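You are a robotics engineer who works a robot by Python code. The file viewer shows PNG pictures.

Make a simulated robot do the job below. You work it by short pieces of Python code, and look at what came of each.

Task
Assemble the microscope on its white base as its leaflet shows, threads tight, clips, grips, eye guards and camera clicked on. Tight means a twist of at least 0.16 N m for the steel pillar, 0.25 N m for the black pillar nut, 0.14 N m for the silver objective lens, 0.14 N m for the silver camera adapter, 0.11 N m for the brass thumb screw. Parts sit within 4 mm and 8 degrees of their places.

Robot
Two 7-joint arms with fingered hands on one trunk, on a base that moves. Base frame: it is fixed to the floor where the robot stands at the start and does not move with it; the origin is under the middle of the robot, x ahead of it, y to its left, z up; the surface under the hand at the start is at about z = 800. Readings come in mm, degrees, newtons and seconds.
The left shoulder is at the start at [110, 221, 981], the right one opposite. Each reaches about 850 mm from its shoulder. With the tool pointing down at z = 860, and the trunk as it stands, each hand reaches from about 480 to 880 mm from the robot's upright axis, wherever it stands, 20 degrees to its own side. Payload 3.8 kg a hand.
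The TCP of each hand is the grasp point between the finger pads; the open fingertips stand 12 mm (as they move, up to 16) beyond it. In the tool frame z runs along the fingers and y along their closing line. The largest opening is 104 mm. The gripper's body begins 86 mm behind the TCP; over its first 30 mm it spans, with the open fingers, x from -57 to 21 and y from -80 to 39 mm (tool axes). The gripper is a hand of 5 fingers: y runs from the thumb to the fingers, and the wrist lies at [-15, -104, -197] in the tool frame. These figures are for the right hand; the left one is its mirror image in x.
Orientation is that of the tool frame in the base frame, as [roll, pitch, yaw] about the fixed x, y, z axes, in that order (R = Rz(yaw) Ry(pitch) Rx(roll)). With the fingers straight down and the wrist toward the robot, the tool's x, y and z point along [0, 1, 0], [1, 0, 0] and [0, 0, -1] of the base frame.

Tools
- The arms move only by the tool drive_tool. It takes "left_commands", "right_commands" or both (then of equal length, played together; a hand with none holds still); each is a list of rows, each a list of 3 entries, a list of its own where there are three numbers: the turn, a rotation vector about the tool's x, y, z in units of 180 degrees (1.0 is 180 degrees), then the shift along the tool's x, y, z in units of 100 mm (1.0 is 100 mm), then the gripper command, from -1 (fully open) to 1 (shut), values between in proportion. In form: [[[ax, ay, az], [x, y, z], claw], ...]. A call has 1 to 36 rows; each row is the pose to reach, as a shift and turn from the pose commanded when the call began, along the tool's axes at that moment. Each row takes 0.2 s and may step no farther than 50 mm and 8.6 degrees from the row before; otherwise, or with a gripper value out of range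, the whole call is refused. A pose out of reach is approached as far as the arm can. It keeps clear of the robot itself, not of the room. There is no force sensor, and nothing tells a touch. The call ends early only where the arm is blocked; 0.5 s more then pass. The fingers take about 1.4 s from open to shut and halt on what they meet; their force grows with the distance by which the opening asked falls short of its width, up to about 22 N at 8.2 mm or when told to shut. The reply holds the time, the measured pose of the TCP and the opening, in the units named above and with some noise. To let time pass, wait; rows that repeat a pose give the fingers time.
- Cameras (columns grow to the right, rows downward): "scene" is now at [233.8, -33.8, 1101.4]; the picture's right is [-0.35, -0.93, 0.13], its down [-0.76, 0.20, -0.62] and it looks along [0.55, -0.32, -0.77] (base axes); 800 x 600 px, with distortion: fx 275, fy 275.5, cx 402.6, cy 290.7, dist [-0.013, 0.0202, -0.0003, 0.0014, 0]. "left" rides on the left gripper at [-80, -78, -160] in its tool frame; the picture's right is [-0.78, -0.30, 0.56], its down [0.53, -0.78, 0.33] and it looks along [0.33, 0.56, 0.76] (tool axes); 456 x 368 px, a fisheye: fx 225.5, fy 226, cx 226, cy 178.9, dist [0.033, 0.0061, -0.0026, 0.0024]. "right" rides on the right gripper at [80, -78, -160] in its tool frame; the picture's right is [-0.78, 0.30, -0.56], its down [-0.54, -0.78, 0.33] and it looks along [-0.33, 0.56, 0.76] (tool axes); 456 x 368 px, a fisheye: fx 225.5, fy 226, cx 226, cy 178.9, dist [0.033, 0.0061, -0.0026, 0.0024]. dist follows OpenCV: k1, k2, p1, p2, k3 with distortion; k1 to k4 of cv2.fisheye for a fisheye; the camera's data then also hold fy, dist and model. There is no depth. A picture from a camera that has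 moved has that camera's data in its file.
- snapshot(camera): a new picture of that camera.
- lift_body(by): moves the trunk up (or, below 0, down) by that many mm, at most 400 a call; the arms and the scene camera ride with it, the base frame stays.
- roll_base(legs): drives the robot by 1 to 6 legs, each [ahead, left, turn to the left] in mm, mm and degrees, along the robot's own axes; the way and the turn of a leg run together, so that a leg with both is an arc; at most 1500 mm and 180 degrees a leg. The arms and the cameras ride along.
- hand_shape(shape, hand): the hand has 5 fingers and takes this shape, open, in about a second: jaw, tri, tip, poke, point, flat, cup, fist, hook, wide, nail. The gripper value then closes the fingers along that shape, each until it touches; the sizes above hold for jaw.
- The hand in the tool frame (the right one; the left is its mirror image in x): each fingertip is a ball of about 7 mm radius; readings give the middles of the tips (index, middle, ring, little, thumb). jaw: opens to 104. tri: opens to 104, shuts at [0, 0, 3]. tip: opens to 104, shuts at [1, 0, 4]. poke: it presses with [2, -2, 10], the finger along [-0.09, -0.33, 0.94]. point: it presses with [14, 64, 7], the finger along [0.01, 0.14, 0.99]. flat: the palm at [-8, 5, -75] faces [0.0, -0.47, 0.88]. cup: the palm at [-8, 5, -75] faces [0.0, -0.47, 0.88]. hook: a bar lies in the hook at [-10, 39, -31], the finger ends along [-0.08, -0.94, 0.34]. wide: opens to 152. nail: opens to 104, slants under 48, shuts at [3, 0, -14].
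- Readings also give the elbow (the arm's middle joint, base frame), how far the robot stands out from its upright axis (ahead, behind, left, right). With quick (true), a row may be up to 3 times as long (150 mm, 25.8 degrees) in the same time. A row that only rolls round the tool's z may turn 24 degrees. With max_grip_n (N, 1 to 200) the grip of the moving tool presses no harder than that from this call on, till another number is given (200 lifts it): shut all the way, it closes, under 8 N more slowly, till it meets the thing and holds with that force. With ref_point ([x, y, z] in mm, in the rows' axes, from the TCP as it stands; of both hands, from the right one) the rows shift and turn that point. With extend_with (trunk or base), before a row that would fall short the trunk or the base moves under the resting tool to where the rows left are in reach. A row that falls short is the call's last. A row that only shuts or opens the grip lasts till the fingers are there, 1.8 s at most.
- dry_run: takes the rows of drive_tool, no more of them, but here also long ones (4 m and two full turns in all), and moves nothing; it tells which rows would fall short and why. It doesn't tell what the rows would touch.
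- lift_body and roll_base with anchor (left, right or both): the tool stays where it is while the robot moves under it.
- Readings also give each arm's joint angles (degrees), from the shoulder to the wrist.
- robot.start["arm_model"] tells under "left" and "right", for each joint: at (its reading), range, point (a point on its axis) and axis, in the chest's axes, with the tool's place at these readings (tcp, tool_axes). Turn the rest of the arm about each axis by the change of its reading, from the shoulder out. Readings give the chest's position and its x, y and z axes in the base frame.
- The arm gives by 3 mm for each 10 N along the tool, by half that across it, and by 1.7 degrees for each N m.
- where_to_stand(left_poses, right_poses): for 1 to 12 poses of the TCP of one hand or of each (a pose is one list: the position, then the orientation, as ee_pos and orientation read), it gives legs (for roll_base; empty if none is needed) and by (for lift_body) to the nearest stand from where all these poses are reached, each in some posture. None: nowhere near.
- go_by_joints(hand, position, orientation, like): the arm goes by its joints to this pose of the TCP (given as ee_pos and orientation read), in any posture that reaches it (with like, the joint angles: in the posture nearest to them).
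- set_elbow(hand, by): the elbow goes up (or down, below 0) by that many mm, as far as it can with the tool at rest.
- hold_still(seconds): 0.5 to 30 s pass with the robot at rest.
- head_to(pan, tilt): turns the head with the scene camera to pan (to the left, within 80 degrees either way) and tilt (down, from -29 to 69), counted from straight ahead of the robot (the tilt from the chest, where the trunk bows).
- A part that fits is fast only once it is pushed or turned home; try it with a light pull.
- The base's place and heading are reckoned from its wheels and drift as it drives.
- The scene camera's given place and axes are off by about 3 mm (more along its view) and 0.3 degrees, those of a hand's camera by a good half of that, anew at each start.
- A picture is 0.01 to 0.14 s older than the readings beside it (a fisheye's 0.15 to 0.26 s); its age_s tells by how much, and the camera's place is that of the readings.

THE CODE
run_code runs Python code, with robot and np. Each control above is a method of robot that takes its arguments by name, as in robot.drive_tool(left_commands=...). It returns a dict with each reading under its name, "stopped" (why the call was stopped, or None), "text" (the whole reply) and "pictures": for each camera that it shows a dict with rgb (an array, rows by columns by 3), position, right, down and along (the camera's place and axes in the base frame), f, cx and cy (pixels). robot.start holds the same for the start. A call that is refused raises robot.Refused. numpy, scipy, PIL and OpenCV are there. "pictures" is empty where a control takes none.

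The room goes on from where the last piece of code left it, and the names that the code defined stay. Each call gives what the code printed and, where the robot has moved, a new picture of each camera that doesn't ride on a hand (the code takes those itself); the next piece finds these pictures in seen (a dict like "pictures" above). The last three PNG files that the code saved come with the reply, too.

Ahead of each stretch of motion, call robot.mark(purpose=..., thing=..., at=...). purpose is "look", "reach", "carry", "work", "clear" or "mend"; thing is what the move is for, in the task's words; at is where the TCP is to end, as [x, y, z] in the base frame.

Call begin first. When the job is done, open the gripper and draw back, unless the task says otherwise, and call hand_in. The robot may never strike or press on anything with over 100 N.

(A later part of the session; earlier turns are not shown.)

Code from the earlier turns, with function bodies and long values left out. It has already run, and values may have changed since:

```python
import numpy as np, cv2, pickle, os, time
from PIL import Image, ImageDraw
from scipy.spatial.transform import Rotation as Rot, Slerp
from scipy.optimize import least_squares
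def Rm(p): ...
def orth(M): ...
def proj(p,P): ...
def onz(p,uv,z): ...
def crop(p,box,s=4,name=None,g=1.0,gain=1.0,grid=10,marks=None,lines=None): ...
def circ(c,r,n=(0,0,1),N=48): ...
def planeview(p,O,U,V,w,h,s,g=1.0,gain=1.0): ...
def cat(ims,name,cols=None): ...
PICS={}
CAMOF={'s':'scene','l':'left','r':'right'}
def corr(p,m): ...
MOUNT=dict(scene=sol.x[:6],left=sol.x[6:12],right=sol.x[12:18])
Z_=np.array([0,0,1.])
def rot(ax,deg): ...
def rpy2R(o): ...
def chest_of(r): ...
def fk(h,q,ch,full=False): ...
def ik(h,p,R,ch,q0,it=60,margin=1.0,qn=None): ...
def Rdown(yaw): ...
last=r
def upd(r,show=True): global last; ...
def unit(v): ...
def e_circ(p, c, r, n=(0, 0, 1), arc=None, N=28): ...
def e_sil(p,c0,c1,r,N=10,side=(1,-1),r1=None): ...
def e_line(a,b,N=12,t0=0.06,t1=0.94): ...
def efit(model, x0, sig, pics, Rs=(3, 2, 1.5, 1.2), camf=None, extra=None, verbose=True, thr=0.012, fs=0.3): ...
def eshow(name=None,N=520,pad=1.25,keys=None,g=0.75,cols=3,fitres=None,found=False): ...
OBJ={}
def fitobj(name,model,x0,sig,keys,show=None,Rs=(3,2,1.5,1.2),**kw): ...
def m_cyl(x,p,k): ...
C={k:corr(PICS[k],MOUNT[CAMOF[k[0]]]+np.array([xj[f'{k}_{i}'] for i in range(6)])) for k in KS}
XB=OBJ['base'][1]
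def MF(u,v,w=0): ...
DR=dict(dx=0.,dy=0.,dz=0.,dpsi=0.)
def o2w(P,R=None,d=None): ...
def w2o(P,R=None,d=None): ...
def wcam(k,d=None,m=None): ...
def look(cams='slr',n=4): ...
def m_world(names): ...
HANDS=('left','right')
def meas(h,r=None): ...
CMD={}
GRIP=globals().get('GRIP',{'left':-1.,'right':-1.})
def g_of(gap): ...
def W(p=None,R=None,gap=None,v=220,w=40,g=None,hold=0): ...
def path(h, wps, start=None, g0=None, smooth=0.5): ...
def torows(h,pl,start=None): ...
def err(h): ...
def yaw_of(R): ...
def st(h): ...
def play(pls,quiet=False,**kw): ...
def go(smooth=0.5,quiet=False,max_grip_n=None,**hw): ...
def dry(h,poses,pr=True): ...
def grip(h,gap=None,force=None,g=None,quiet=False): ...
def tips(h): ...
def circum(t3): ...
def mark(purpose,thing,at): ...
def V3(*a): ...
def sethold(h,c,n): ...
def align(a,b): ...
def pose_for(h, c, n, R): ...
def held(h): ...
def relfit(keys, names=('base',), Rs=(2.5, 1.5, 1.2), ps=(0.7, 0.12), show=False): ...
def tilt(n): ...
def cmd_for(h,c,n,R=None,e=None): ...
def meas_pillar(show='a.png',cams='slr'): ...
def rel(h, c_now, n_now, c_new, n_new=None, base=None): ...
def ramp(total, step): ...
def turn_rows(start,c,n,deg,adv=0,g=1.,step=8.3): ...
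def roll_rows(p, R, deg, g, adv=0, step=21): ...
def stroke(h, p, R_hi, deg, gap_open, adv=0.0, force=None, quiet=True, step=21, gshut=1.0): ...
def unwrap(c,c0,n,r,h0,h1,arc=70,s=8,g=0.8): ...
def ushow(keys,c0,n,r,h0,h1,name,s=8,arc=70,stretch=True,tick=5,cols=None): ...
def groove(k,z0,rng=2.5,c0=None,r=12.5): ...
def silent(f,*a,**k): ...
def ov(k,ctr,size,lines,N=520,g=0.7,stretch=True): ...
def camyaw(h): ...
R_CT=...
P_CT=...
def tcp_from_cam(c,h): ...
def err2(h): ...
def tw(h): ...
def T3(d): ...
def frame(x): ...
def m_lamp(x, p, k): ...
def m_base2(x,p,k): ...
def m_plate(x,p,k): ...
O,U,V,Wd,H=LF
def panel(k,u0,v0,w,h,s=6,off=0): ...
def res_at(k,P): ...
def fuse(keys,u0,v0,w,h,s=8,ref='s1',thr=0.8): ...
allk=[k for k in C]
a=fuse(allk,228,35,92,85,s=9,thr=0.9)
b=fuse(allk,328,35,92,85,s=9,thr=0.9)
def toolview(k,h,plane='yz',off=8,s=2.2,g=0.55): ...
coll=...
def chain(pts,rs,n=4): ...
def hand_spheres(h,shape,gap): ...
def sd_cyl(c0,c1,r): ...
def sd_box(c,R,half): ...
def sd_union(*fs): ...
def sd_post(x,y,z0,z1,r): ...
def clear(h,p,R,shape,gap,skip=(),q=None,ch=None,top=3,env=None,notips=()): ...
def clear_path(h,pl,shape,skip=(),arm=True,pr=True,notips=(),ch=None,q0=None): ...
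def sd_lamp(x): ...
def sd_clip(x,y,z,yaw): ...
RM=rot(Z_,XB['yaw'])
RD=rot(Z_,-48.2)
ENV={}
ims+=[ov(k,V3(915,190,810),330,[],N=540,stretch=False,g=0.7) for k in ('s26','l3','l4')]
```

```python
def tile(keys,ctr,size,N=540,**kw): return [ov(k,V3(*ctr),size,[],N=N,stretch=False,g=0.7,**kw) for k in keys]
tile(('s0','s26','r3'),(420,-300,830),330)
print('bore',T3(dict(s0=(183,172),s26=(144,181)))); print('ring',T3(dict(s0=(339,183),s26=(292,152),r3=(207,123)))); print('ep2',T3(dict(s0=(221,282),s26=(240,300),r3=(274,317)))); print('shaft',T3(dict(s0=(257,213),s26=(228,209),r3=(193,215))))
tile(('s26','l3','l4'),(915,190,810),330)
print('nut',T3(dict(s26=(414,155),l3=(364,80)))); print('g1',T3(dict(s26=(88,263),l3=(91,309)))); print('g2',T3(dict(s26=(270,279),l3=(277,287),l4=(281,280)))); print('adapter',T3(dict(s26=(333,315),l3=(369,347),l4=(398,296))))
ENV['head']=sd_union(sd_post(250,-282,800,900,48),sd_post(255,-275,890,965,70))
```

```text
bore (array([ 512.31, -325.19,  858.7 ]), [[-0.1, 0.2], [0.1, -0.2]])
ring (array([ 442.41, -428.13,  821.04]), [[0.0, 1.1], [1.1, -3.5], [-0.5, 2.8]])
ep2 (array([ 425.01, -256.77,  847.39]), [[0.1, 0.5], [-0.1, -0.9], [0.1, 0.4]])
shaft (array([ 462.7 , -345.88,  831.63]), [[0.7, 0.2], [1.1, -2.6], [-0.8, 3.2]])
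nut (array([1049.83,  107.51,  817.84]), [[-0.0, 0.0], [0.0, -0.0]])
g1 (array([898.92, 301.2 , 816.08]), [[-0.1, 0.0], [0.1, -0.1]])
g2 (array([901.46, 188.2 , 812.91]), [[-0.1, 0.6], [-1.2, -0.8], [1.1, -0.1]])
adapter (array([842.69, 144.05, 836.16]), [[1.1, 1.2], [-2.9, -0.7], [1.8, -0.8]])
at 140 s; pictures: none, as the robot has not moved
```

```python
ENV['arm']=sd_union(sd_post(512.3,-325.2,800,860,22),sd_post(442.4,-428.1,800,822,46),sd_box([488,-361,825],rot(Z_,-124),[24,32,26]))
ENV['ep2']=sd_post(425,-256.8,800,848,17); ENV['nut']=sd_post(1049.8,107.5,800,818,18); ENV['g1']=sd_post(899,301,800,815,19); ENV['g2']=sd_post(901.5,188.2,800,815,19); ENV['adapter']=sd_post(842.7,144,800,838,15)
# clip holes from the left camera
def blob(k,P,r=4):
    c=C[k]; a=planeview(c,P+V3(r,r,0),[0,-1,0],[-1,0,0],2*r+.1,2*r+.1,10).astype(float).mean(2); w=np.clip(np.percentile(a,70)-a,0,None); w=np.clip(w-0.35*w.max(),0,None)
    i,j=np.indices(a.shape); return P+V3(r-(w*i).sum()/w.sum()/10,r-(w*j).sum()/w.sum()/10,0)
def toM(P): return (np.array(P)-MF(0,0))@rot(Z_,XB['yaw'])
for s in (1,-1):
    print('clip',s,np.array([toM(blob(k,MF(61,s*28),5))[:2] for k in ('l4','l9','l12','l21','r6','r9','r10','r21','s21','s22')]).T)
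    print('lamp',s,np.array([toM(blob(k,MF(68,s*68),9))[:2] for k in ('l4','l9','l12','l21','r6','r9','r10','r21','s21','s22')]).T)
def Rl(yaw,ly=0,lx=0):
    # ly>0: the hand leans toward its tool +x side; lx>0: leans toward the wrist side
    return Rdown(yaw)@rot([0,1,0],-ly)@rot([1,0,0],-lx)
chn=chest_of(last); q0=np.array(last['right_joint angles'])
for nm,pk,hole in (('clip2',V3(523,-224,821),MF(61,28,9)),('clip1',V3(545.5,-204.3,821),MF(61,-28,9)),('clip2',V3(523,-224,821),MF(61,-28,9)),('clip1',V3(545.5,-204.3,821),MF(61,28,9))):
    out=[]
    for yaw in range(-100,100,10):
        for ly in (-30,-15,0,15,30):
            R=Rl(yaw,ly); a=clear('right',pk-3*R[:,2],R,'tip',22,skip=(nm,)+(('clip2',) if nm=='clip1' else ()),top=4,notips=('holder',))[0]; b=clear('right',hole-3*R[:,2],R,'tip',22,notips=('base',),top=1)[0]
            b2=clear('right',hole-3*R[:,2],R,'tip',22,env={'p':ENV['pillar']},top=1)[0]; a2=clear('right',pk-3*R[:,2],R,'tip',22,skip=(nm,'holder','desk')+(('clip2',) if nm=='clip1' else ()),top=1)[0]
            out.append((min(a2[0],b2[0]),yaw,ly,a2,b2))
    print(nm,toM(hole))
    for o in sorted(out,reverse=True)[:7]:
        R=Rl(o[1],o[2]); print('   ',o,round(ik('right',pk,R,chn,q0,150)[1],1),round(ik('right',hole,R,chn,q0,150)[1],1))
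```

```text
clip 1 [[61.32 61.38 61.05 61.29 60.88 60.79 60.9  61.07 61.04 61.14]
 [28.07 28.11 28.66 28.06 28.49 28.28 27.31 28.09 28.34 28.43]]
lamp 1 [[68.1  68.15 67.93 68.07 67.76 67.67 68.52 68.15 68.26 68.1 ]
 [68.11 68.   68.46 68.11 68.2  68.25 67.61 68.22 68.06 68.04]]
clip -1 [[ 61.24  61.18  61.07  61.34  60.65  60.71  60.9   61.03  61.41  61.52]
 [-27.88 -28.04 -26.95 -28.05 -27.62 -27.6  -28.77 -28.   -28.06 -27.95]]
lamp -1 [[ 68.3   68.11  68.05  68.33  67.99  68.07  67.87  68.31  68.13  68.28]
 [-68.16 -68.21 -66.83 -68.18 -68.05 -67.87 -68.46 -67.92 -68.22 -68.14]]
clip2 [61. 28.  9.]
    (16.3, -40, 30, (16.3, 'lamp1', 'wrist'), (21.6, 'p', 'little')) 0.0 5.0
    (16.3, -50, 15, (18.1, 'clip1', 'tipT'), (16.3, 'p', 'ring')) 0.0 0.1
    (15.4, -50, 30, (15.4, 'clip1', 'tipT'), (20.9, 'p', 'ring')) 0.0 19.7
    (15.0, -60, 15, (15.0, 'clip1', 'tipT'), (16.1, 'p', 'ring')) 0.0 0.0
    (13.9, -60, -15, (15.2, 'clip1', 'tipT'), (13.9, 'p', 'index')) 0.0 0.0
    (13.1, -40, 15, (18.5, 'clip1', 'tipI'), (13.1, 'p', 'little')) 0.0 0.0
    (13.1, -60, -30, (15.3, 'clip1', 'tipT'), (13.1, 'p', 'index')) 0.0 0.0
clip1 [ 61. -28.   9.]
    (18.3, -50, -30, (18.3, 'screw', 'tipT'), (27.1, 'p', 'index')) 0.0 0.0
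    (18.2, -50, -15, (18.2, 'screw', 'tipT'), (24.8, 'p', 'index')) 0.0 0.0
    (15.6, -40, -15, (15.6, 'screw', 'tipI'), (20.9, 'p', 'index')) 0.0 0.0
    (15.4, -60, -30, (15.4, 'lamp2', 'wrist'), (31.5, 'p', 'index')) 0.0 0.0
    (15.3, -60, -15, (15.3, 'screw', 'tipT'), (28.9, 'p', 'index')) 0.0 0.1
    (14.6, -40, -30, (14.6, 'arm', 'little'), (23.2, 'p', 'index')) 0.0 0.0
    (14.1, -60, 0, (15.2, 'screw', 'tipT'), (14.1, 'p', 'index')) 0.0 0.0
clip2 [ 61. -28.   9.]
    (18.4, -50, -15, (18.4, 'clip1', 'tipT'), (24.8, 'p', 'index')) 0.0 0.0
    (16.7, -50, -30, (16.7, 'arm', 'ring'), (27.1, 'p', 'index')) 0.0 0.0
    (15.3, -60, -30, (15.3, 'clip1', 'tipT'), (31.5, 'p', 'index')) 0.0 0.0
    (15.2, -60, -15, (15.2, 'clip1', 'tipT'), (28.9, 'p', 'index')) 0.0 0.1
    (15.1, -40, -15, (15.1, 'arm', 'little'), (20.9, 'p', 'index')) 0.0 0.0
    (14.3, -30, 0, (15.4, 'clip1', 'tipI'), (14.3, 'p', 'index')) 0.0 0.0
    (14.1, -60, 0, (15.1, 'clip1', 'tipT'), (14.1, 'p', 'index')) 0.0 0.0
clip1 [61. 28.  9.]
    (16.3, -50, 15, (17.1, 'screw', 'tipT'), (16.3, 'p', 'ring')) 0.0 0.1
    (15.1, -50, 30, (15.1, 'screw', 'tipT'), (20.9, 'p', 'ring')) 0.0 19.7
    (14.3, -40, 30, (14.3, 'screw', 'index'), (21.6, 'p', 'little')) 0.0 5.0
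    (13.9, -60, -15, (15.3, 'screw', 'tipT'), (13.9, 'p', 'index')) 0.0 0.0
    (13.6, -60, 15, (13.6, 'screw', 'tipT'), (16.1, 'p', 'ring')) 0.0 0.0
    (13.1, -40, 15, (15.8, 'screw', 'tipI'), (13.1, 'p', 'little')) 0.0 0.0
    (13.1, -60, -30, (15.4, 'lamp2', 'wrist'), (13.1, 'p', 'index')) 0.0 0.0
at 140 s; pictures: none, as the robot has not moved
```

```python
def Rpinch(R,P,zt=3.0): return np.array(P,float)-zt*R[:,2]
RC2=Rl(-47.5,15); PK=V3(523,-224,822)
p,R=CMD['right']
wps=[W(p+[-15,-5,70],v=180),W([560,-90,985],Rl(-10,8),gap=40),W(Rpinch(RC2,PK)+[0,0,110],RC2,gap=26),W(Rpinch(RC2,PK)+[0,0,28],v=140)]
pl=path('right',wps); o=clear_path('right',pl,'tip'); t=dry('right',pl)
if o[0][0]>6 and 'every' in t:
    mark('reach','stage clip',PK); play({'right':pl}); tw('right')
    ks=look('sr')
    cat([crop(C[ks[1]],(0,0,456,368),s=3,grid=50,lines=[circ([523,-224,826],6),circ([545.5,-204.3,826],6),circ([567.4,-183.8,827],9.5)])],'a.png')
```

```text
right clear [(20.1, 'clip2', 'tipI', 19), (20.6, 'base', 'tipT', 0), (29.9, 'clip1', 'tipI', 19), (30.3, 'holder', 'tipI', 19), (36.1, 'lamp2', 'thumb', 19)] ik 0.1 rows 20
right dry: every row is in reach
r t 146.4 p [ 524.91 -224.57  855.  ] z [-0.19, -0.174, -0.966] yaw -47.1 err [ 1.34 -1.09  2.1 ] [ 0.14 -0.01  0.39] gap 24.9 q [100, 66, -114, 128, 44, -95, 101] elb [279, -361, 1156]
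   lag deg [0.4  0.36 0.43] pos [ 0.93 -0.54  1.98] gap 24.9 tips [ -0.2  20.1   5.3  -9.   -3.1 -46.8  -0.5 -21.2   3.1]
at 146 s; pictures: scene, a.png
```

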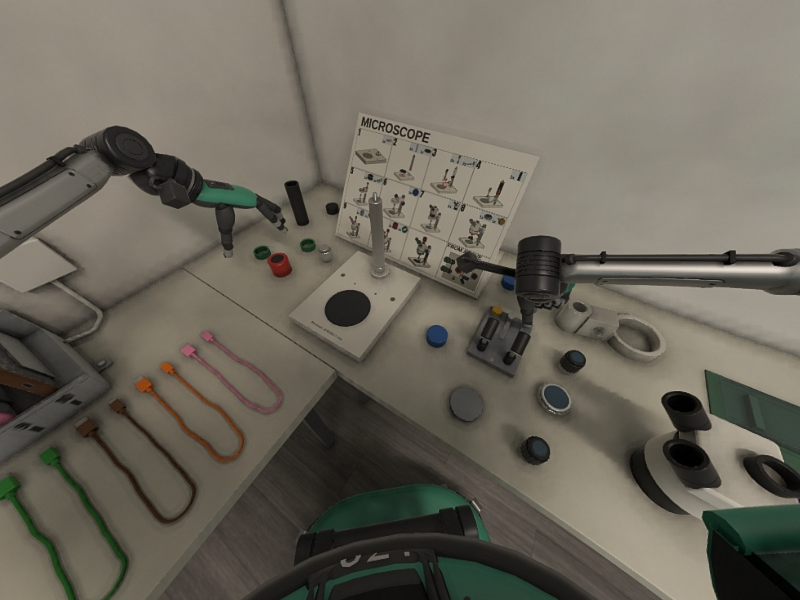

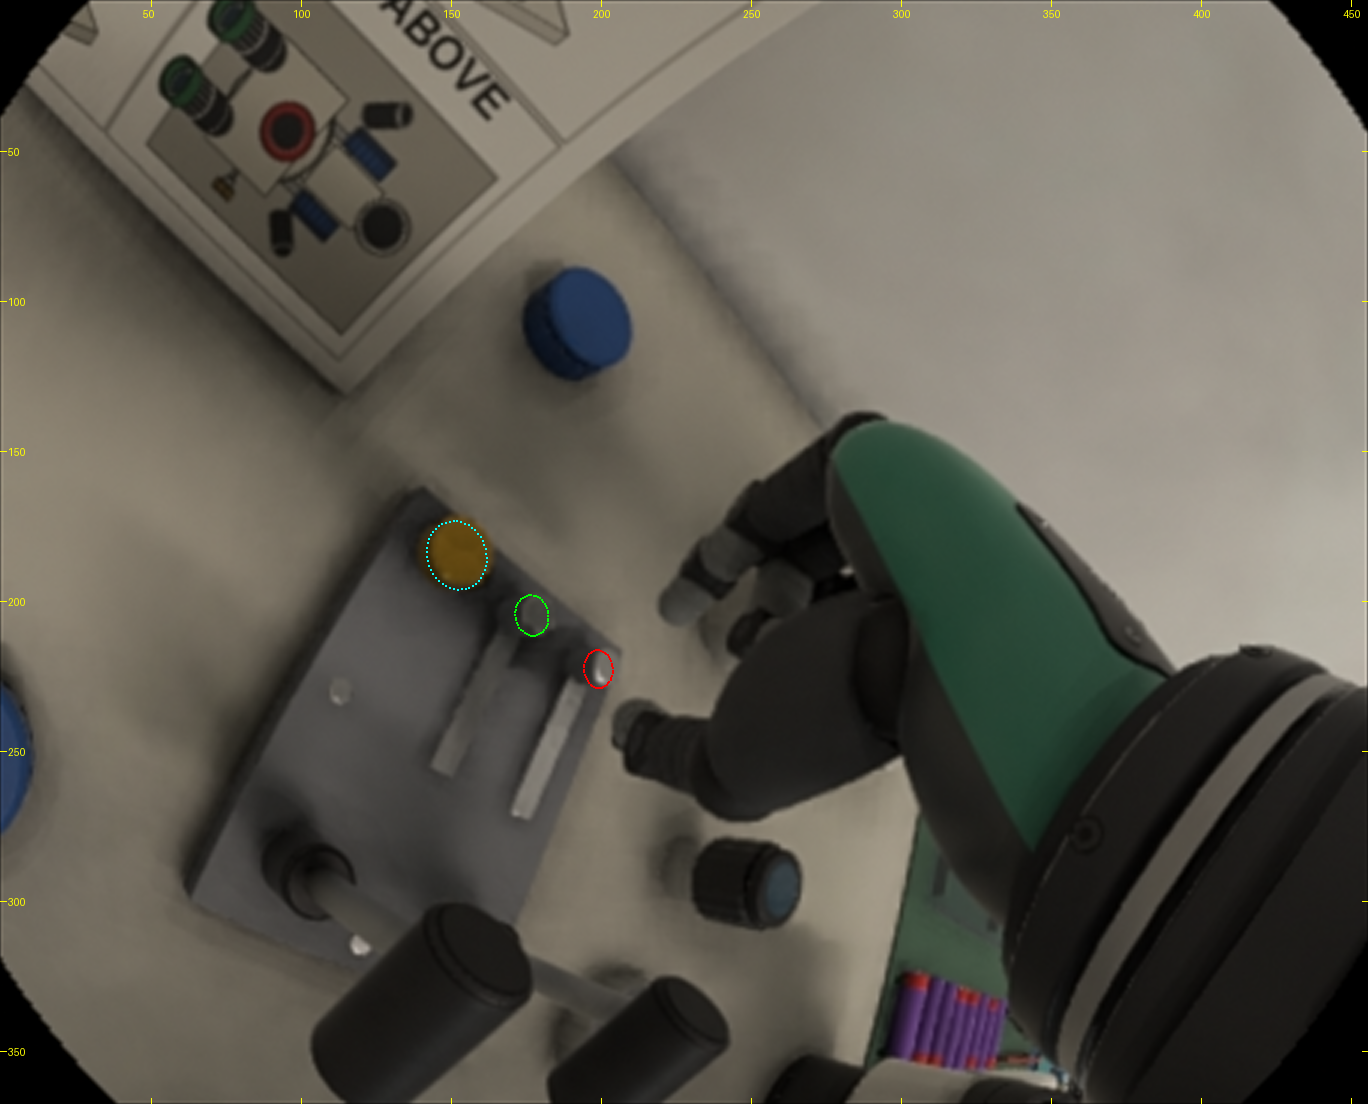

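```python
def m_holder(x,p,k):
    o,Rr=frame(x); F=lambda u,v,w=0:o+Rr@V3(u,v,w); L,W_=x['L']/2,x['W']/2; c=Rr.T@(p['position']-o); E=[]
    for s in (1,-1):
        E.append(e_line(F(s*L,W_,-x['h'] if s*c[0]>L else 0),F(s*L,-W_,-x['h'] if s*c[0]>L else 0),14)); E.append(e_line(F(L,s*W_,-x['h'] if s*c[1]>W_ else 0),F(-L,s*W_,-x['h'] if s*c[1]>W_ else 0),18))
    return E
for k in ('s22','s27'): silent(relfit,[k],names=('base2','blue1','cam','sleeve','lamp1'))
ims=fitobj('holder',m_holder,dict(x=513.5,y=-169.6,z=811.5,yaw=132.5,L=130,W=91,h=11.5),dict(x=2,y=2,z=1,yaw=1,L=2,W=2,h=1),('s0','s1','s2','s21','s26','r0','r3','r4'),N=330,Rs=(2,1.5,1.2))
ims+=fitobj('screw',m_cyl,dict(x=567.4,y=-183.8,z=817,h=10,r=10,ns=0),dict(x=2,y=2,z=2,h=2,r=1),('s0','s1','s2','s21','s26','r0','r3','r4'),N=165,Rs=(2,1.5,1.2))
relfit(['r27'],names=('holder','screw','blue2'),Rs=(3,2,1.2),ps=(1.2,0.2))
ims=ims[:6]+eshow(N=330)
cat(ims,'a.png',4)
cat([ov(k,V3(522,-202,817),85,[circ([523,-224,826],6),circ([545.5,-204.3,826],6)],N=540,g=0.9) for k in ('r27','s0','s1','s2','s26','r3')],'b.png',3)
```

```text
x=512.95±0.13 y=-168.39±0.10 z=811.41±0.24 yaw=132.73±0.05 L=129.05±0.31 W=92.19±0.10 h=12.43±0.38
   {'s0': (57, 64, 0.08), 's1': (50, 64, 0.15), 's2': (36, 64, 0.18), 's21': (59, 64, 0.18), 's26': (58, 64, 0.29), 'r0': (59, 64, 0.23), 'r3': (55, 64, 0.29), 'r4': (41, 64, 0.57)}
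x=567.24±0.20 y=-183.40±0.15 z=818.83±0.29 h=8.82±0.29 r=9.39±0.10
   {'s0': (26, 28, 0.14), 's1': (28, 28, 0.11), 's2': (28, 28, 0.11), 's21': (28, 28, 0.14), 's26': (28, 28, 0.16), 'r0': (27, 28, 0.14), 'r3': (26, 28, 0.15), 'r4': (24, 28, 0.58)}
r27 [-1.52  1.4   0.92  0.06 -0.06  0.18] n 102 shift px [-0.73 -2.48]
at 146 s; pictures: a.png, b.png
```

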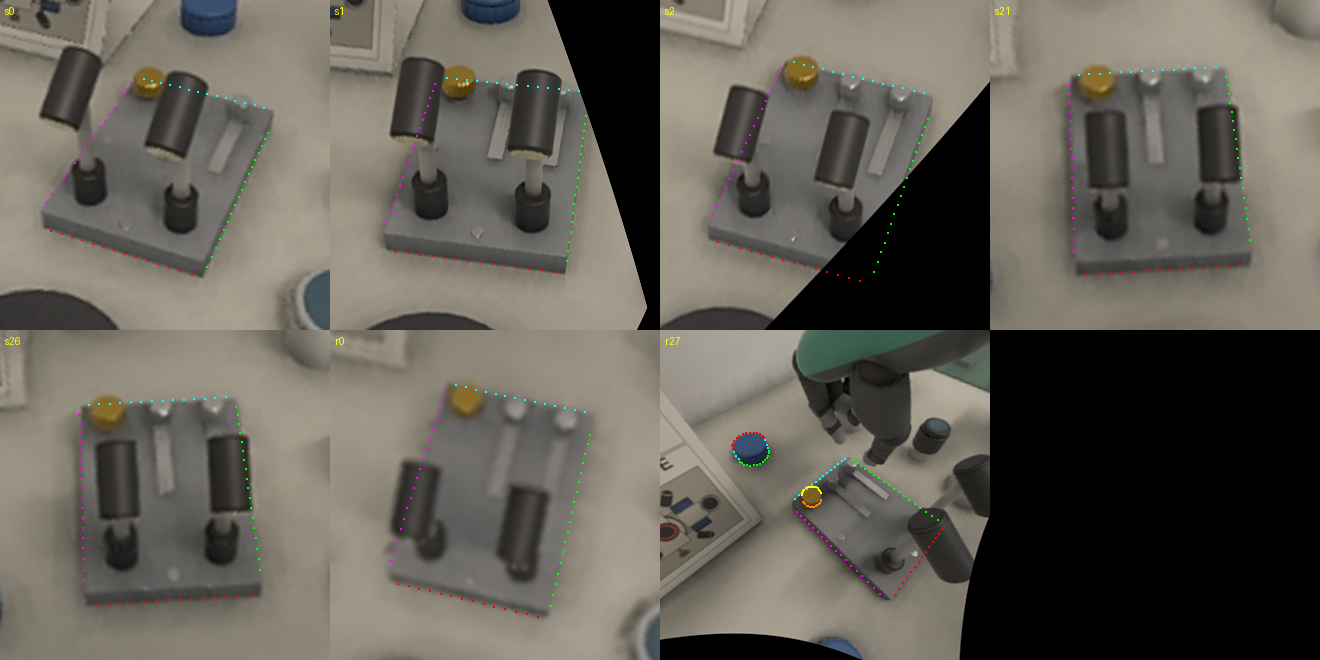

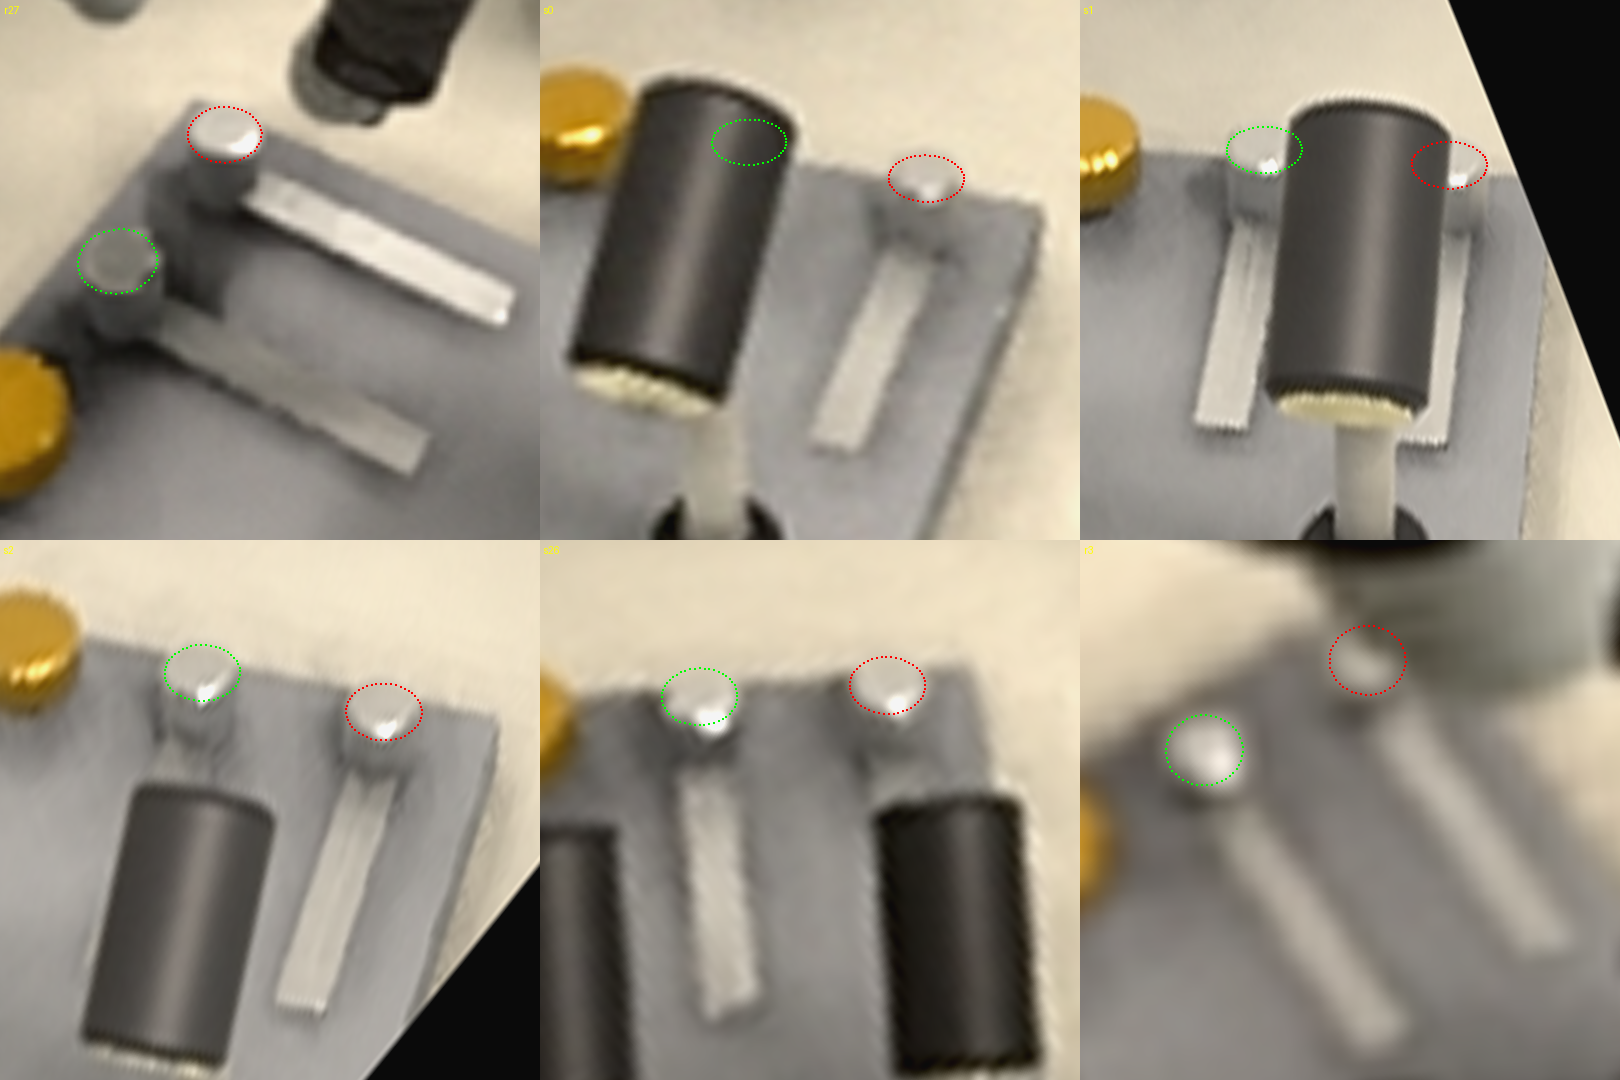

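```python
CAL={}
def relfit(keys,names=('base2',),Rs=(3,2,1.5,1.2),ps=(1.0,0.15),pr=True,thr=0.012):
    for k in keys:
        c0=wcam(k); x0={f'm{i}':0. for i in range(6)}; sg={f'm{i}':ps[i//3] for i in range(6)}
        cf=lambda x,kk:corr(c0,np.array([x[f'm{i}'] for i in range(6)]))
        mw=m_world(names)
        x=efit(mw,x0,sg,{k:PICS[k]},Rs=Rs,camf=cf,verbose=False,thr=thr); C[k]=cf(x,k)
        q,nr,w=efit.last[4][k]; P=np.vstack([e[0] for e in mw(x,C[k],k)]); r=((proj(C[k],P)-q)*nr).sum(1); good=(w>0.3)&(np.abs(r)<0.6)
        CAL[k]=(P[good],q[good],nr[good])
        if pr: print(k,np.array(list(x.values())),'n',int(good.sum()),'/',len(P),'med',round(float(np.median(np.abs(r[w>0]))),2))
def calib(keys,stands=None,contact=None):
    # unknown: mounts, drift of this stand, and a small pose noise for each picture (marginalised)
    PS=dict(scene=[2,2,3.5,.25,.25,.25],left=[1.2,1.2,2,.15,.15,.15],right=[1.2,1.2,2,.15,.15,.15]); cams=list(PS)
    v0=np.r_[np.concatenate([MOUNT[c] for c in cams]),[DR[q] for q in ('dx','dy','dz','dpsi')]]
    def rk(k,v,e=np.zeros(6)):
        i=cams.index(CAMOF[k[0]]); d=dict(zip(('dx','dy','dz','dpsi'),v[18:])) if (stands is None or k in stands) else None
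        P,q,nr=CAL[k]; return ((proj(wcam(k,d,v[6*i:6*i+6]+e),P)-q)*nr).sum(1)
    Wt={}
    for k in keys:
        r0=rk(k,v0); J=np.array([(rk(k,v0,np.eye(6)[i]*0.01)-r0)/0.01 for i in range(6)]).T; s=np.array([.4]*3+[.04]*3) if k[0]=='s' else np.array([.7]*3+[.09]*3)
        Cv=(J*s**2)@J.T+np.eye(len(r0))*0.45**2; Wt[k]=np.linalg.inv(np.linalg.cholesky(Cv))
    f=lambda v:np.concatenate([Wt[k]@rk(k,v) for k in keys]+[v[:18]/np.concatenate([PS[c] for c in cams]),[(v[20]-contact[0])/contact[1]] if contact else []])
    s=least_squares(f,v0); sd=np.sqrt(np.diag(np.linalg.inv(s.jac.T@s.jac)))
    print(s.x[:18].reshape(3,6),s.x[18:],'\nsd',sd[:18].reshape(3,6),sd[18:]); return s.x
XB['rec']=1
relfit(['s3','s6','s9','s21','r3'],names=('base','blue1','blue2','cam','sleeve','holder'),pr=False)
relfit(['l3','l4','l6','l9','l10','l12','l21'],names=('base','blue1','cam'),pr=False)
relfit(['r6','r7','r8','r9','r10','r11','r12','r21'],names=('base',),pr=False)
XB['rec']=0
relfit(['r24','r25','r26','l24','l26'],names=('base2',),pr=False,Rs=(4,2.5,1.5,1.2))
relfit(['r4'],names=('plate','holder','blue1','cam','lamp1','sleeve'),pr=False); relfit(['r22'],names=('plate','lamp1','lamp2','cam'),pr=False)
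relfit(['r27'],names=('holder','screw','blue2'),pr=False); relfit(['s26','s27'],names=('base2','blue1','cam','sleeve','lamp1'),pr=False)
v=calib(list(CAL)); v=calib(list(CAL),contact=(-1.5,0.5))
```

```text
[[-0.03 -0.31  3.77 -0.21 -0.05 -0.1 ]
 [ 0.95 -0.45 -1.18 -0.16  0.06  0.08]
 [ 0.71  1.06 -0.9  -0.02 -0.09 -0.  ]] [-0.11 -0.8  -2.39  0.07] 
sd [[0.54 0.71 0.77 0.03 0.05 0.05]
 [0.62 0.45 0.82 0.05 0.05 0.06]
 [0.6  0.41 0.74 0.05 0.04 0.06]] [0.22 0.23 0.96 0.06]
[[-0.06  0.13  4.3  -0.22 -0.04 -0.1 ]
 [ 1.3  -0.25 -0.64 -0.16  0.06  0.08]
 [ 0.33  1.27 -0.39 -0.02 -0.09  0.  ]] [-0.11 -0.79 -1.69  0.08] 
sd [[0.53 0.47 0.42 0.03 0.05 0.05]
 [0.46 0.37 0.49 0.05 0.05 0.06]
 [0.38 0.32 0.39 0.05 0.04 0.06]] [0.22 0.23 0.44 0.06]
at 146 s; pictures: none, as the robot has not moved
```

```python
def set_DR(new,restamp=()):
    old={h:w2o(*CMD[h]) for h in CMD}; DR.update(new)
    for h in old: CMD[h]=o2w(*old[h])
    for k in restamp: PICS[k]['dr']=dict(DR)
for i,c in enumerate(('scene','left','right')): MOUNT[c]=v[6*i:6*i+6].copy()
set_DR(dict(zip(('dx','dy','dz','dpsi'),map(float,v[18:]))),[k for k in PICS if 'read' in PICS[k]])
Q=Rot.from_rotvec(np.radians([-0.1,0.12,0.24])).as_matrix(); c_=V3(560,0,900)
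CMD['right']=(c_+Q@(CMD['right'][0]-c_)+[0,0.2,0.3],Q@CMD['right'][1]); st('right')
def vis_tcp(k):
    # TCP pose from a hand camera's fitted pose
    h=CAMOF[k[0]]; m=MOUNT[h]; Rc=orth(Rm(C[k])).T; Rn=Rc@Rot.from_rotvec(np.radians(m[3:])).as_matrix().T; pn=C[k]['position']-Rn@m[:3]
    R=Rn@R_CT[h].T; return pn-R@P_CT[h],R
R_CT={h:orth(np.mean([rpy2R(PICS[k]['read'][h+'_orientation']).T@orth(Rm(PICS[k])).T for k in PICS if k[0]==h[0] and 'read' in PICS[k]],0)) for h in HANDS}
P_CT={'right':V3(80,-78,-160),'left':V3(-80,-78,-160)}
print({h:np.mean([rpy2R(PICS[k]['read'][h+'_orientation']).T@(PICS[k]['position']-PICS[k]['read'][h+'_ee_pos']) for k in PICS if k[0]==h[0] and 'read' in PICS[k]],0) for h in HANDS})
def m_clip(x,p,k):
    # origin: underside of the head on its axis; yaw: heading of the leaf
    o,Rr=frame(x); F=lambda u,v,w=0:o+Rr@V3(u,v,w); n=Rr[:,2]; w=x['w']/2; L=x['L']; z0=x['z0']; z1=x['z1']
    E=[e_line(F(9,s*w,z0),F(L,s*w,z1),14,t0=x.get('t0',0.06)) for s in (1,-1)]+[e_line(F(L,-w,z1),F(L,w,z1),5,0.2,0.8)]
    if x.get('head',1): E+=[e_circ(p,F(0,0,x['h']),x['r'],n,arc='far',N=16),e_sil(p,F(0,0,3),F(0,0,x['h']-2),x['r'],N=4)]
    return E
cl=dict(x=523,y=-224,z=811.5,yaw=132.7,L=52.5,w=8,z0=2.5,z1=2,h=14,r=6,tx=0,ty=0); sc=dict(x=1.5,y=1.5,yaw=2,L=1.5,w=1,z0=1.5,z1=1.5,h=1,r=0.3)
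ims=fitobj('clip2',m_clip,cl,sc,('r27','s0','s2','r3','r0'),N=330,Rs=(1.5,1.2,1),thr=0.006)
ims+=fitobj('clip1',m_clip,dict(cl,x=545.5,y=-204.3),sc,('r27','s1','s26','r3','r0'),N=330,Rs=(1.5,1.2,1),thr=0.006) if False else []
print(vis_tcp('r27')[0],meas('right')[0],CMD['right'][0])
cat(ims,'a.png',5)
```

```text
r t 146.4 p [ 525.29 -224.79  853.31] z [-0.189, -0.174, -0.966] yaw -47.0 err [ 0.5  -1.06  1.34] [ 0.24 -0.13  0.15] gap 24.9 q [100, 66, -114, 128, 44, -95, 101] elb [279, -361, 1156]
{'left': array([ -78.75,  -77.56, -159.9 ]), 'right': array([  80.13,  -77.82, -160.71])}
x=523.37±0.12 y=-223.92±0.13 yaw=132.56±0.12 L=52.53±0.22 w=8.06±0.07 z0=4.53±0.19 z1=3.71±0.17 h=15.60±0.29 r=5.67±0.09
   {'r27': (45, 49, 0.09), 's0': (48, 49, 0.18), 's2': (47, 49, 0.13), 'r3': (44, 49, 0.12), 'r0': (43, 49, 0.22)}
Traceback (most recent call last):
  File "code62", line 24, in <module>
    ims=fitobj('clip2',m_clip,cl,sc,('r27','s0','s2','r3','r0'),N=330,Rs=(1.5,1.2,1),thr=0.006)
  File "code17", line 7, in fitobj
    return eshow(show,**kw)
TypeError: eshow() got an unexpected keyword argument 'thr'
at 146 s; pictures: none, as the robot has not moved
```

```python
def fitobj(name,model,x0,sig,keys,show=None,Rs=(3,2,1.5,1.2),thr=0.012,**kw):
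    x=efit(model,x0,sig,{k:C[k] for k in keys},Rs=Rs,thr=thr); OBJ[name]=(model,x,sig,keys)
    return eshow(show,**kw)
ims=fitobj('clip2',m_clip,OBJ['clip2'][1],sc,('r27','s0','s2','r3','r0'),N=330,Rs=(1.2,1),thr=0.006)
ims+=fitobj('clip1',m_clip,dict(OBJ['clip2'][1],x=545.5,y=-204.3),dict(x=1.5,y=1.5,yaw=2,z=1),('r27','s1','s26','r3','r0'),N=330,Rs=(1.5,1.2,1),thr=0.006)
print(vis_tcp('r27')[0],meas('right')[0],CMD['right'][0])
cat(ims,'a.png',5)
```

```text
x=523.22±0.10 y=-223.67±0.11 yaw=132.65±0.12 L=52.24±0.20 w=8.06±0.07 z0=4.56±0.19 z1=3.71±0.16 h=16.16±0.24 r=5.51±0.08
   {'r27': (48, 49, 0.1), 's0': (49, 49, 0.21), 's2': (48, 49, 0.11), 'r3': (44, 49, 0.12), 'r0': (47, 49, 0.26)}
x=545.50±0.08 y=-203.66±0.09 z=810.97±0.11 yaw=132.88±0.13
   {'r27': (43, 49, 0.2), 's1': (45, 49, 0.15), 's26': (49, 49, 0.11), 'r3': (47, 49, 0.23), 'r0': (46, 49, 0.17)}
[ 524.61 -223.8   853.52] [ 525.29 -224.79  853.31] [ 524.79 -223.74  851.97]
at 146 s; pictures: a.png
```

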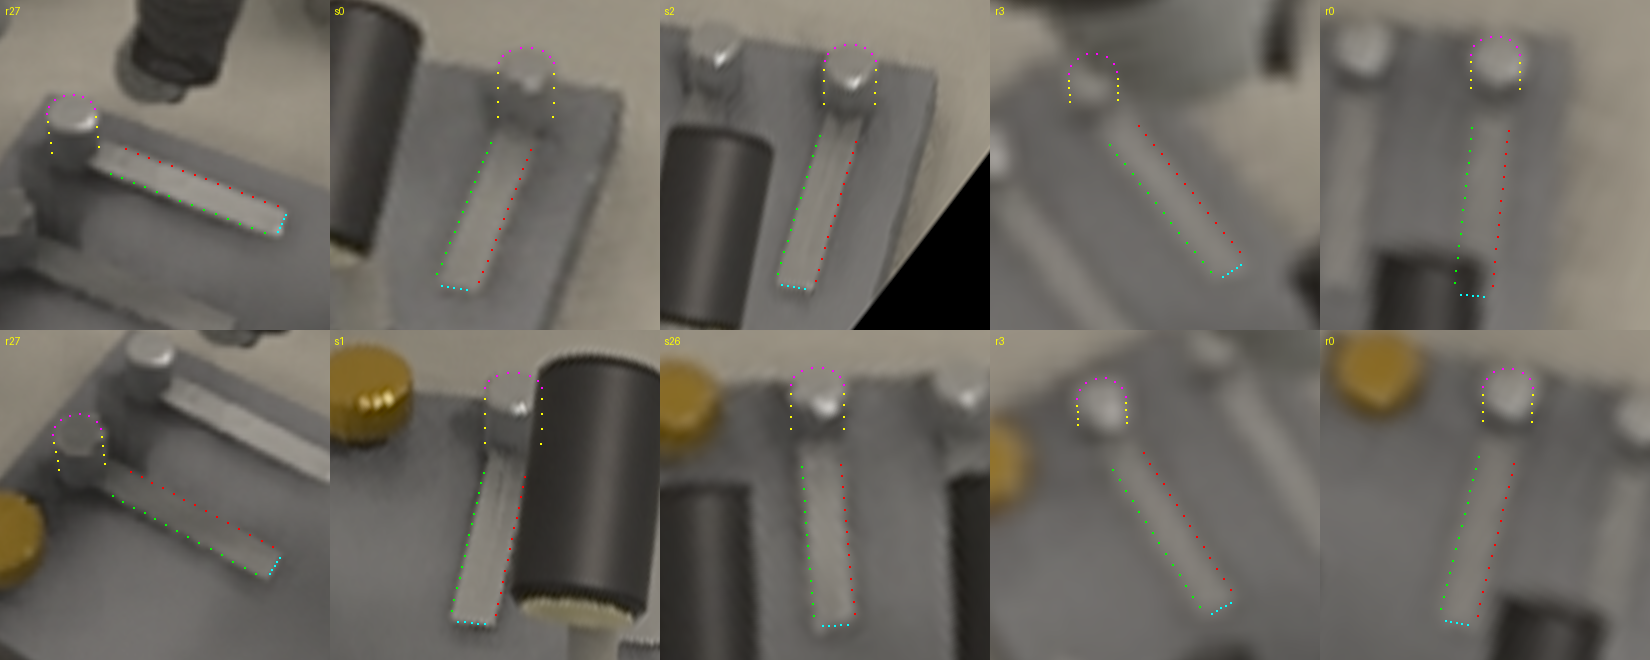

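```python
p,R=CMD['right']
go(right=[W([524.1,-223.0,824.8],gap=21,v=50)],smooth=0.4)
grip('right',force=10); print(tips('right')[[0,4]].ravel())
k=look('r')[0]; relfit([k],names=('holder','screw','blue2')); print(vis_tcp(k)[0],CMD['right'][0]); KG=k
xg=efit(m_clip,dict(OBJ['clip2'][1],head=0,t0=0.3),dict(x=1,y=1,z=0.3,yaw=2,tx=2,ty=2),{k:C[k]},Rs=(1.5,1.2,1),thr=0.006)
im1=eshow(N=540,pad=1.6)
mark('carry','stage clip',MF(61.2,28.05,15))
p,R=CMD['right']; go(right=[W(p+[0,0,22],v=30)],smooth=0.3); print(tips('right')[[0,4]].ravel())
k=look('r')[0]; relfit([k],names=('holder','screw','blue2'))
cat(im1+[ov(k,V3(510,-210,835),110,[],N=540,g=0.9)],'a.png')
```

```text
r t 147.9 p [ 522.99 -220.9   827.91] z [-0.187, -0.174, -0.967] yaw -47.0 err [-1.11  2.1   3.11] [ 0.24 -0.27  0.17] gap 21.3 q [96, 65, -114, 126, 42, -93, 103] elb [287, -356, 1143]
r t 149.0 p [ 523.28 -219.    828.51] z [-0.188, -0.17, -0.967] yaw -47.1 err [-0.82  4.    3.71] [ 0.45 -0.21  0.12] gap 3.6 q [96, 65, -114, 126, 42, -93, 103] elb [287, -356, 1143]
[ -0.4  13.7   4.1  -1.2 -12.5   4.7]
r28 [ 0.38 -1.5   0.85  0.02 -0.04  0.16] n 86 / 126 med 0.19
[ 524.25 -220.04  828.32] [ 524.1 -223.   824.8]
x=522.46±0.31 y=-223.37±0.40 z=811.50±0.29 yaw=132.09±1.16 tx=-2.29±1.05 ty=0.16±1.42
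   {'r28': (33, 33, 0.12)}
r t 150.7 p [ 524.59 -222.9   846.71] z [-0.188, -0.175, -0.966] yaw -47.1 err [ 0.49  0.1  -0.09] [ 0.17 -0.19  0.07] gap 4.2 q [102, 66, -116, 128, 45, -94, 102] elb [281, -359, 1153]
[ 2.8  7.9  2.8  0.  -5.2  2. ]
r29 [0.48 0.51 1.14 0.   0.01 0.02] n 97 / 126 med 0.17
at 151 s; pictures: scene, a.png
```

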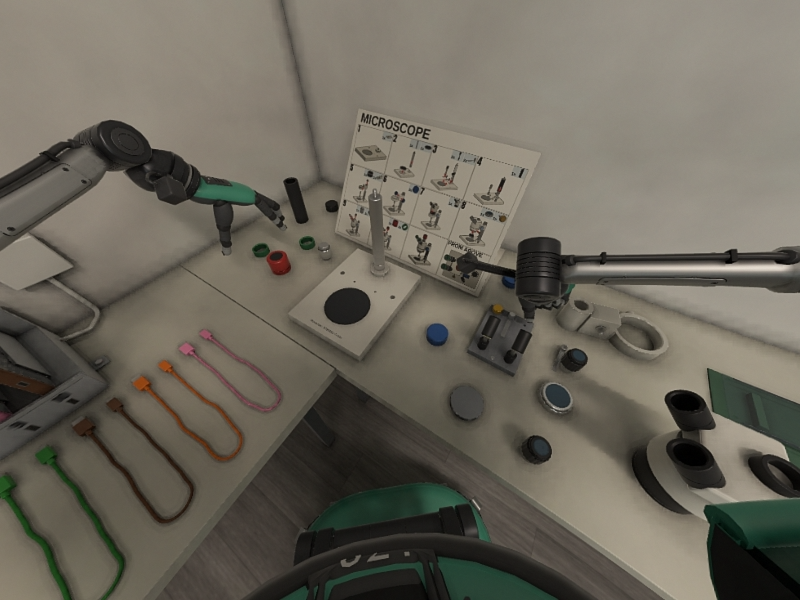

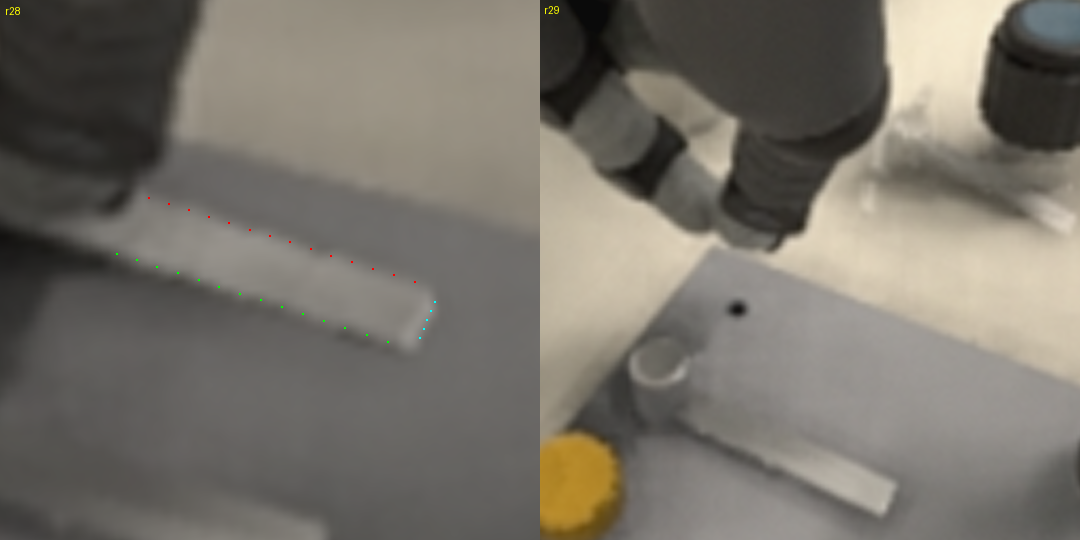

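```python
ks=look('sr',n=8); relfit([ks[1]],names=('holder','screw','blue2')); relfit([ks[0]],names=('base2','blue1','cam','sleeve','lamp1','holder'))
P0=onz(ov.q['r29'],(400,165),805); print(P0)
cat([ov(k,P0,110,[],N=750,g=1.0) for k in ks],'a.png')
```

```text
r30 [ 0.56  0.27  1.23 -0.   -0.    0.  ] n 99 / 126 med 0.21
s30 [ 0.1   0.11  0.12  0.01 -0.   -0.  ] n 333 / 361 med 0.1
[ 452.81 -260.06  805.  ]
at 151 s; pictures: a.png
```

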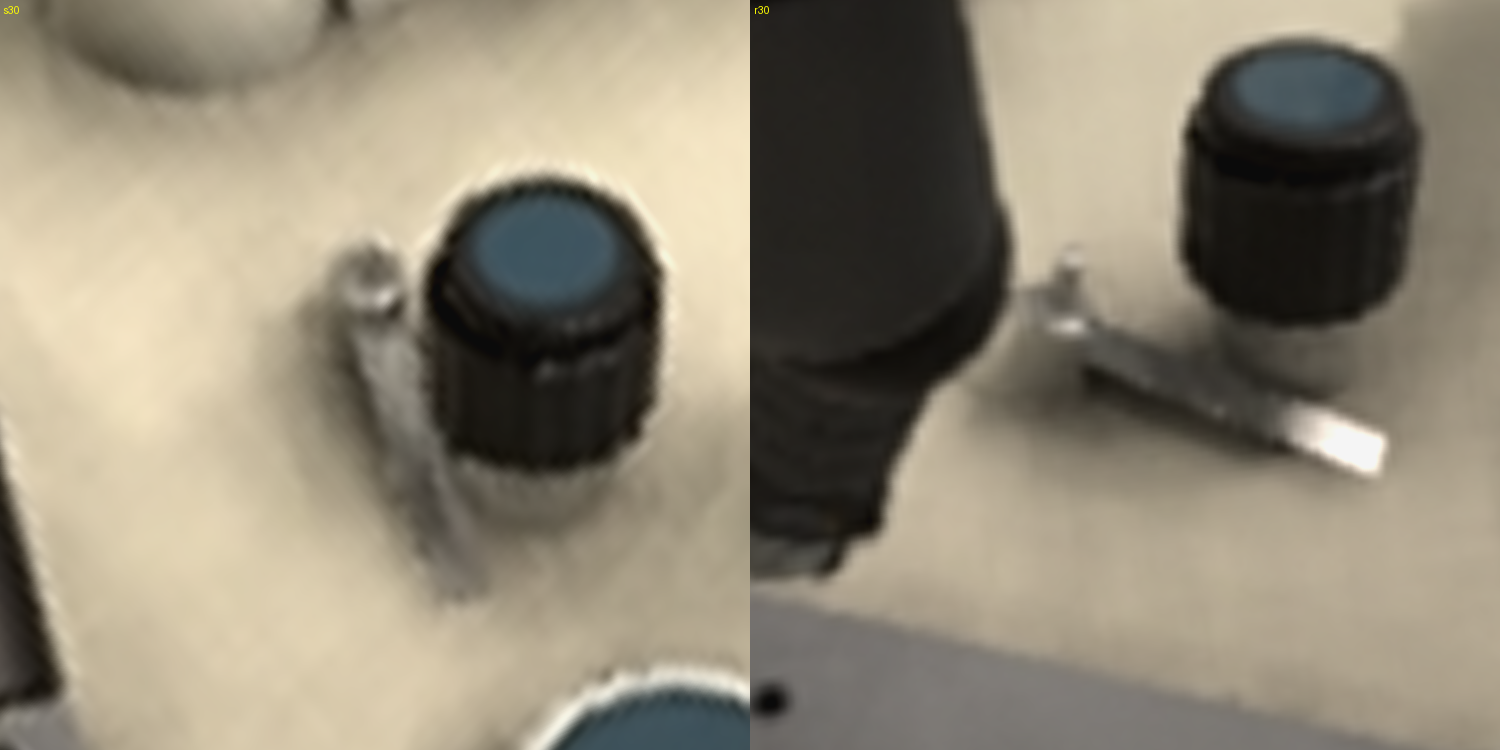

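```python
print('pin tip',T3(dict(s30=(372,250),r30=(321,251)))); print('leaf tip',T3(dict(s30=(466,594),r30=(633,456))))
del ENV['clip2']; ENV['clip1']=sd_union(sd_post(545.5,-203.8,812,827,5.5),sd_box(V3(545.5,-203.8,815.8)+rot(Z_,132.7)[:,0]*27,rot(Z_,132.7),[26,4,0.8]))
LEAF1=sd_box(V3(545.5,-203.8,815.8)+rot(Z_,132.7)[:,0]*27,rot(Z_,132.7),[26,4,0.8])
ENV['screw']=sd_post(567.24,-183.4,812,827.6,9.4)
chn=chest_of(last); q0=np.array(last['right_joint angles'])
for yaw in (-95,-100,-105,-110,-115):
    R=Rdown(yaw); pk=V3(545.5,-203.8,824.7)
    print(yaw,[clear('right',pk,R,'tri',g_,env={'leaf':LEAF1,'screw':ENV['screw'],'lamp1':ENV['lamp1'],'leaflet':ENV['leaflet']},top=3) for g_ in (18,10)])
    for s in (-1,1):
        hole=MF(61.2,s*28.05,13); q,e=ik('right',*w2o(hole,R),chn,q0,200); print('     ',s,clear('right',hole,R,'tri',18,q=q,top=2,notips=('base',)),round(e,1),q.round())
dry('right',[(V3(545,-204,870),Rdown(-60)),(V3(545,-204,850),Rdown(-103)),(V3(545,-204,824),Rdown(-103)),(V3(545,-204,940),Rdown(-103)),(V3(640,20,900),Rdown(-103)),(MF(61.2,-28,30),Rdown(-102)),(MF(61.2,-28,10),Rdown(-102))])
```

```text
pin tip (array([ 456.68, -268.02,  823.69]), [[0.2, -4.6], [2.7, 3.8]])
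leaf tip (array([ 426.38, -231.24,  799.78]), [[-0.8, 3.2], [-1.6, -2.9]])
-95 [[(2.8, 'screw', 'tipT'), (3.2, 'leaf', 'tipT'), (35.1, 'lamp1', 'palm')], [(0.9, 'leaf', 'tipT'), (3.2, 'screw', 'tipT'), (35.1, 'lamp1', 'palm')]]
      -1 [(13.3, 'base', 'index'), (23.8, 'desk', 'tipM')] 0.0 [  88.   -2.  -98.   58.   67. -110.  148.]
      1 [(11.7, 'base', 'index'), (11.9, 'pillar', 'index')] 2.5 [  84.  -22.  -90.   24.   53. -106.  133.]
-100 [[(1.2, 'screw', 'tipT'), (4.0, 'leaf', 'tipT'), (35.6, 'lamp1', 'palm')], [(1.5, 'leaf', 'tipT'), (1.8, 'screw', 'tipT'), (35.6, 'lamp1', 'palm')]]
      -1 [(13.3, 'base', 'index'), (23.8, 'desk', 'tipM')] 0.1 [  88.   -4.  -98.   55.   68. -111.  151.]
      1 [(12.0, 'pillar', 'index'), (12.1, 'base', 'index')] 6.9 [  84.  -22.  -90.   23.   55. -107.  136.]
-105 [[(-0.4, 'screw', 'tipT'), (4.8, 'leaf', 'tipT'), (36.4, 'lamp1', 'palm')], [(0.5, 'screw', 'tipT'), (2.0, 'leaf', 'tipT'), (36.4, 'lamp1', 'palm')]]
      -1 [(13.3, 'base', 'index'), (23.8, 'desk', 'tipM')] 0.0 [  87.   -6.  -97.   51.   69. -112.  153.]
      1 [(12.5, 'pillar', 'index'), (12.8, 'base', 'index')] 11.2 [  84.  -22.  -90.   23.   58. -107.  140.]
-110 [[(-1.7, 'screw', 'tipT'), (5.4, 'leaf', 'tipT'), (37.0, 'lamp1', 'palm')], [(-0.6, 'screw', 'tipT'), (2.4, 'leaf', 'tipT'), (37.0, 'lamp1', 'palm')]]
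      -1 [(13.3, 'base', 'index'), (23.8, 'desk', 'tipM')] 0.0 [  87.   -8.  -97.   46.   72. -113.  156.]
      1 [(13.3, 'base', 'index'), (13.5, 'pillar', 'index')] 15.3 [  85.  -22.  -90.   22.   60. -108.  144.]
-115 [[(-2.7, 'screw', 'tipT'), (6.0, 'leaf', 'tipT'), (37.0, 'lamp1', 'palm')], [(-1.5, 'screw', 'tipT'), (2.8, 'leaf', 'tipT'), (37.0, 'lamp1', 'palm')]]
      -1 [(13.3, 'base', 'index'), (23.8, 'desk', 'tipM')] 0.1 [  87.   -9.  -98.   42.   74. -113.  158.]
      1 [(13.3, 'base', 'index'), (14.8, 'pillar', 'index')] 19.1 [  85.  -22.  -90.   21.   62. -108.  148.]
right dry: every row is in reach
at 151 s; pictures: scene
```

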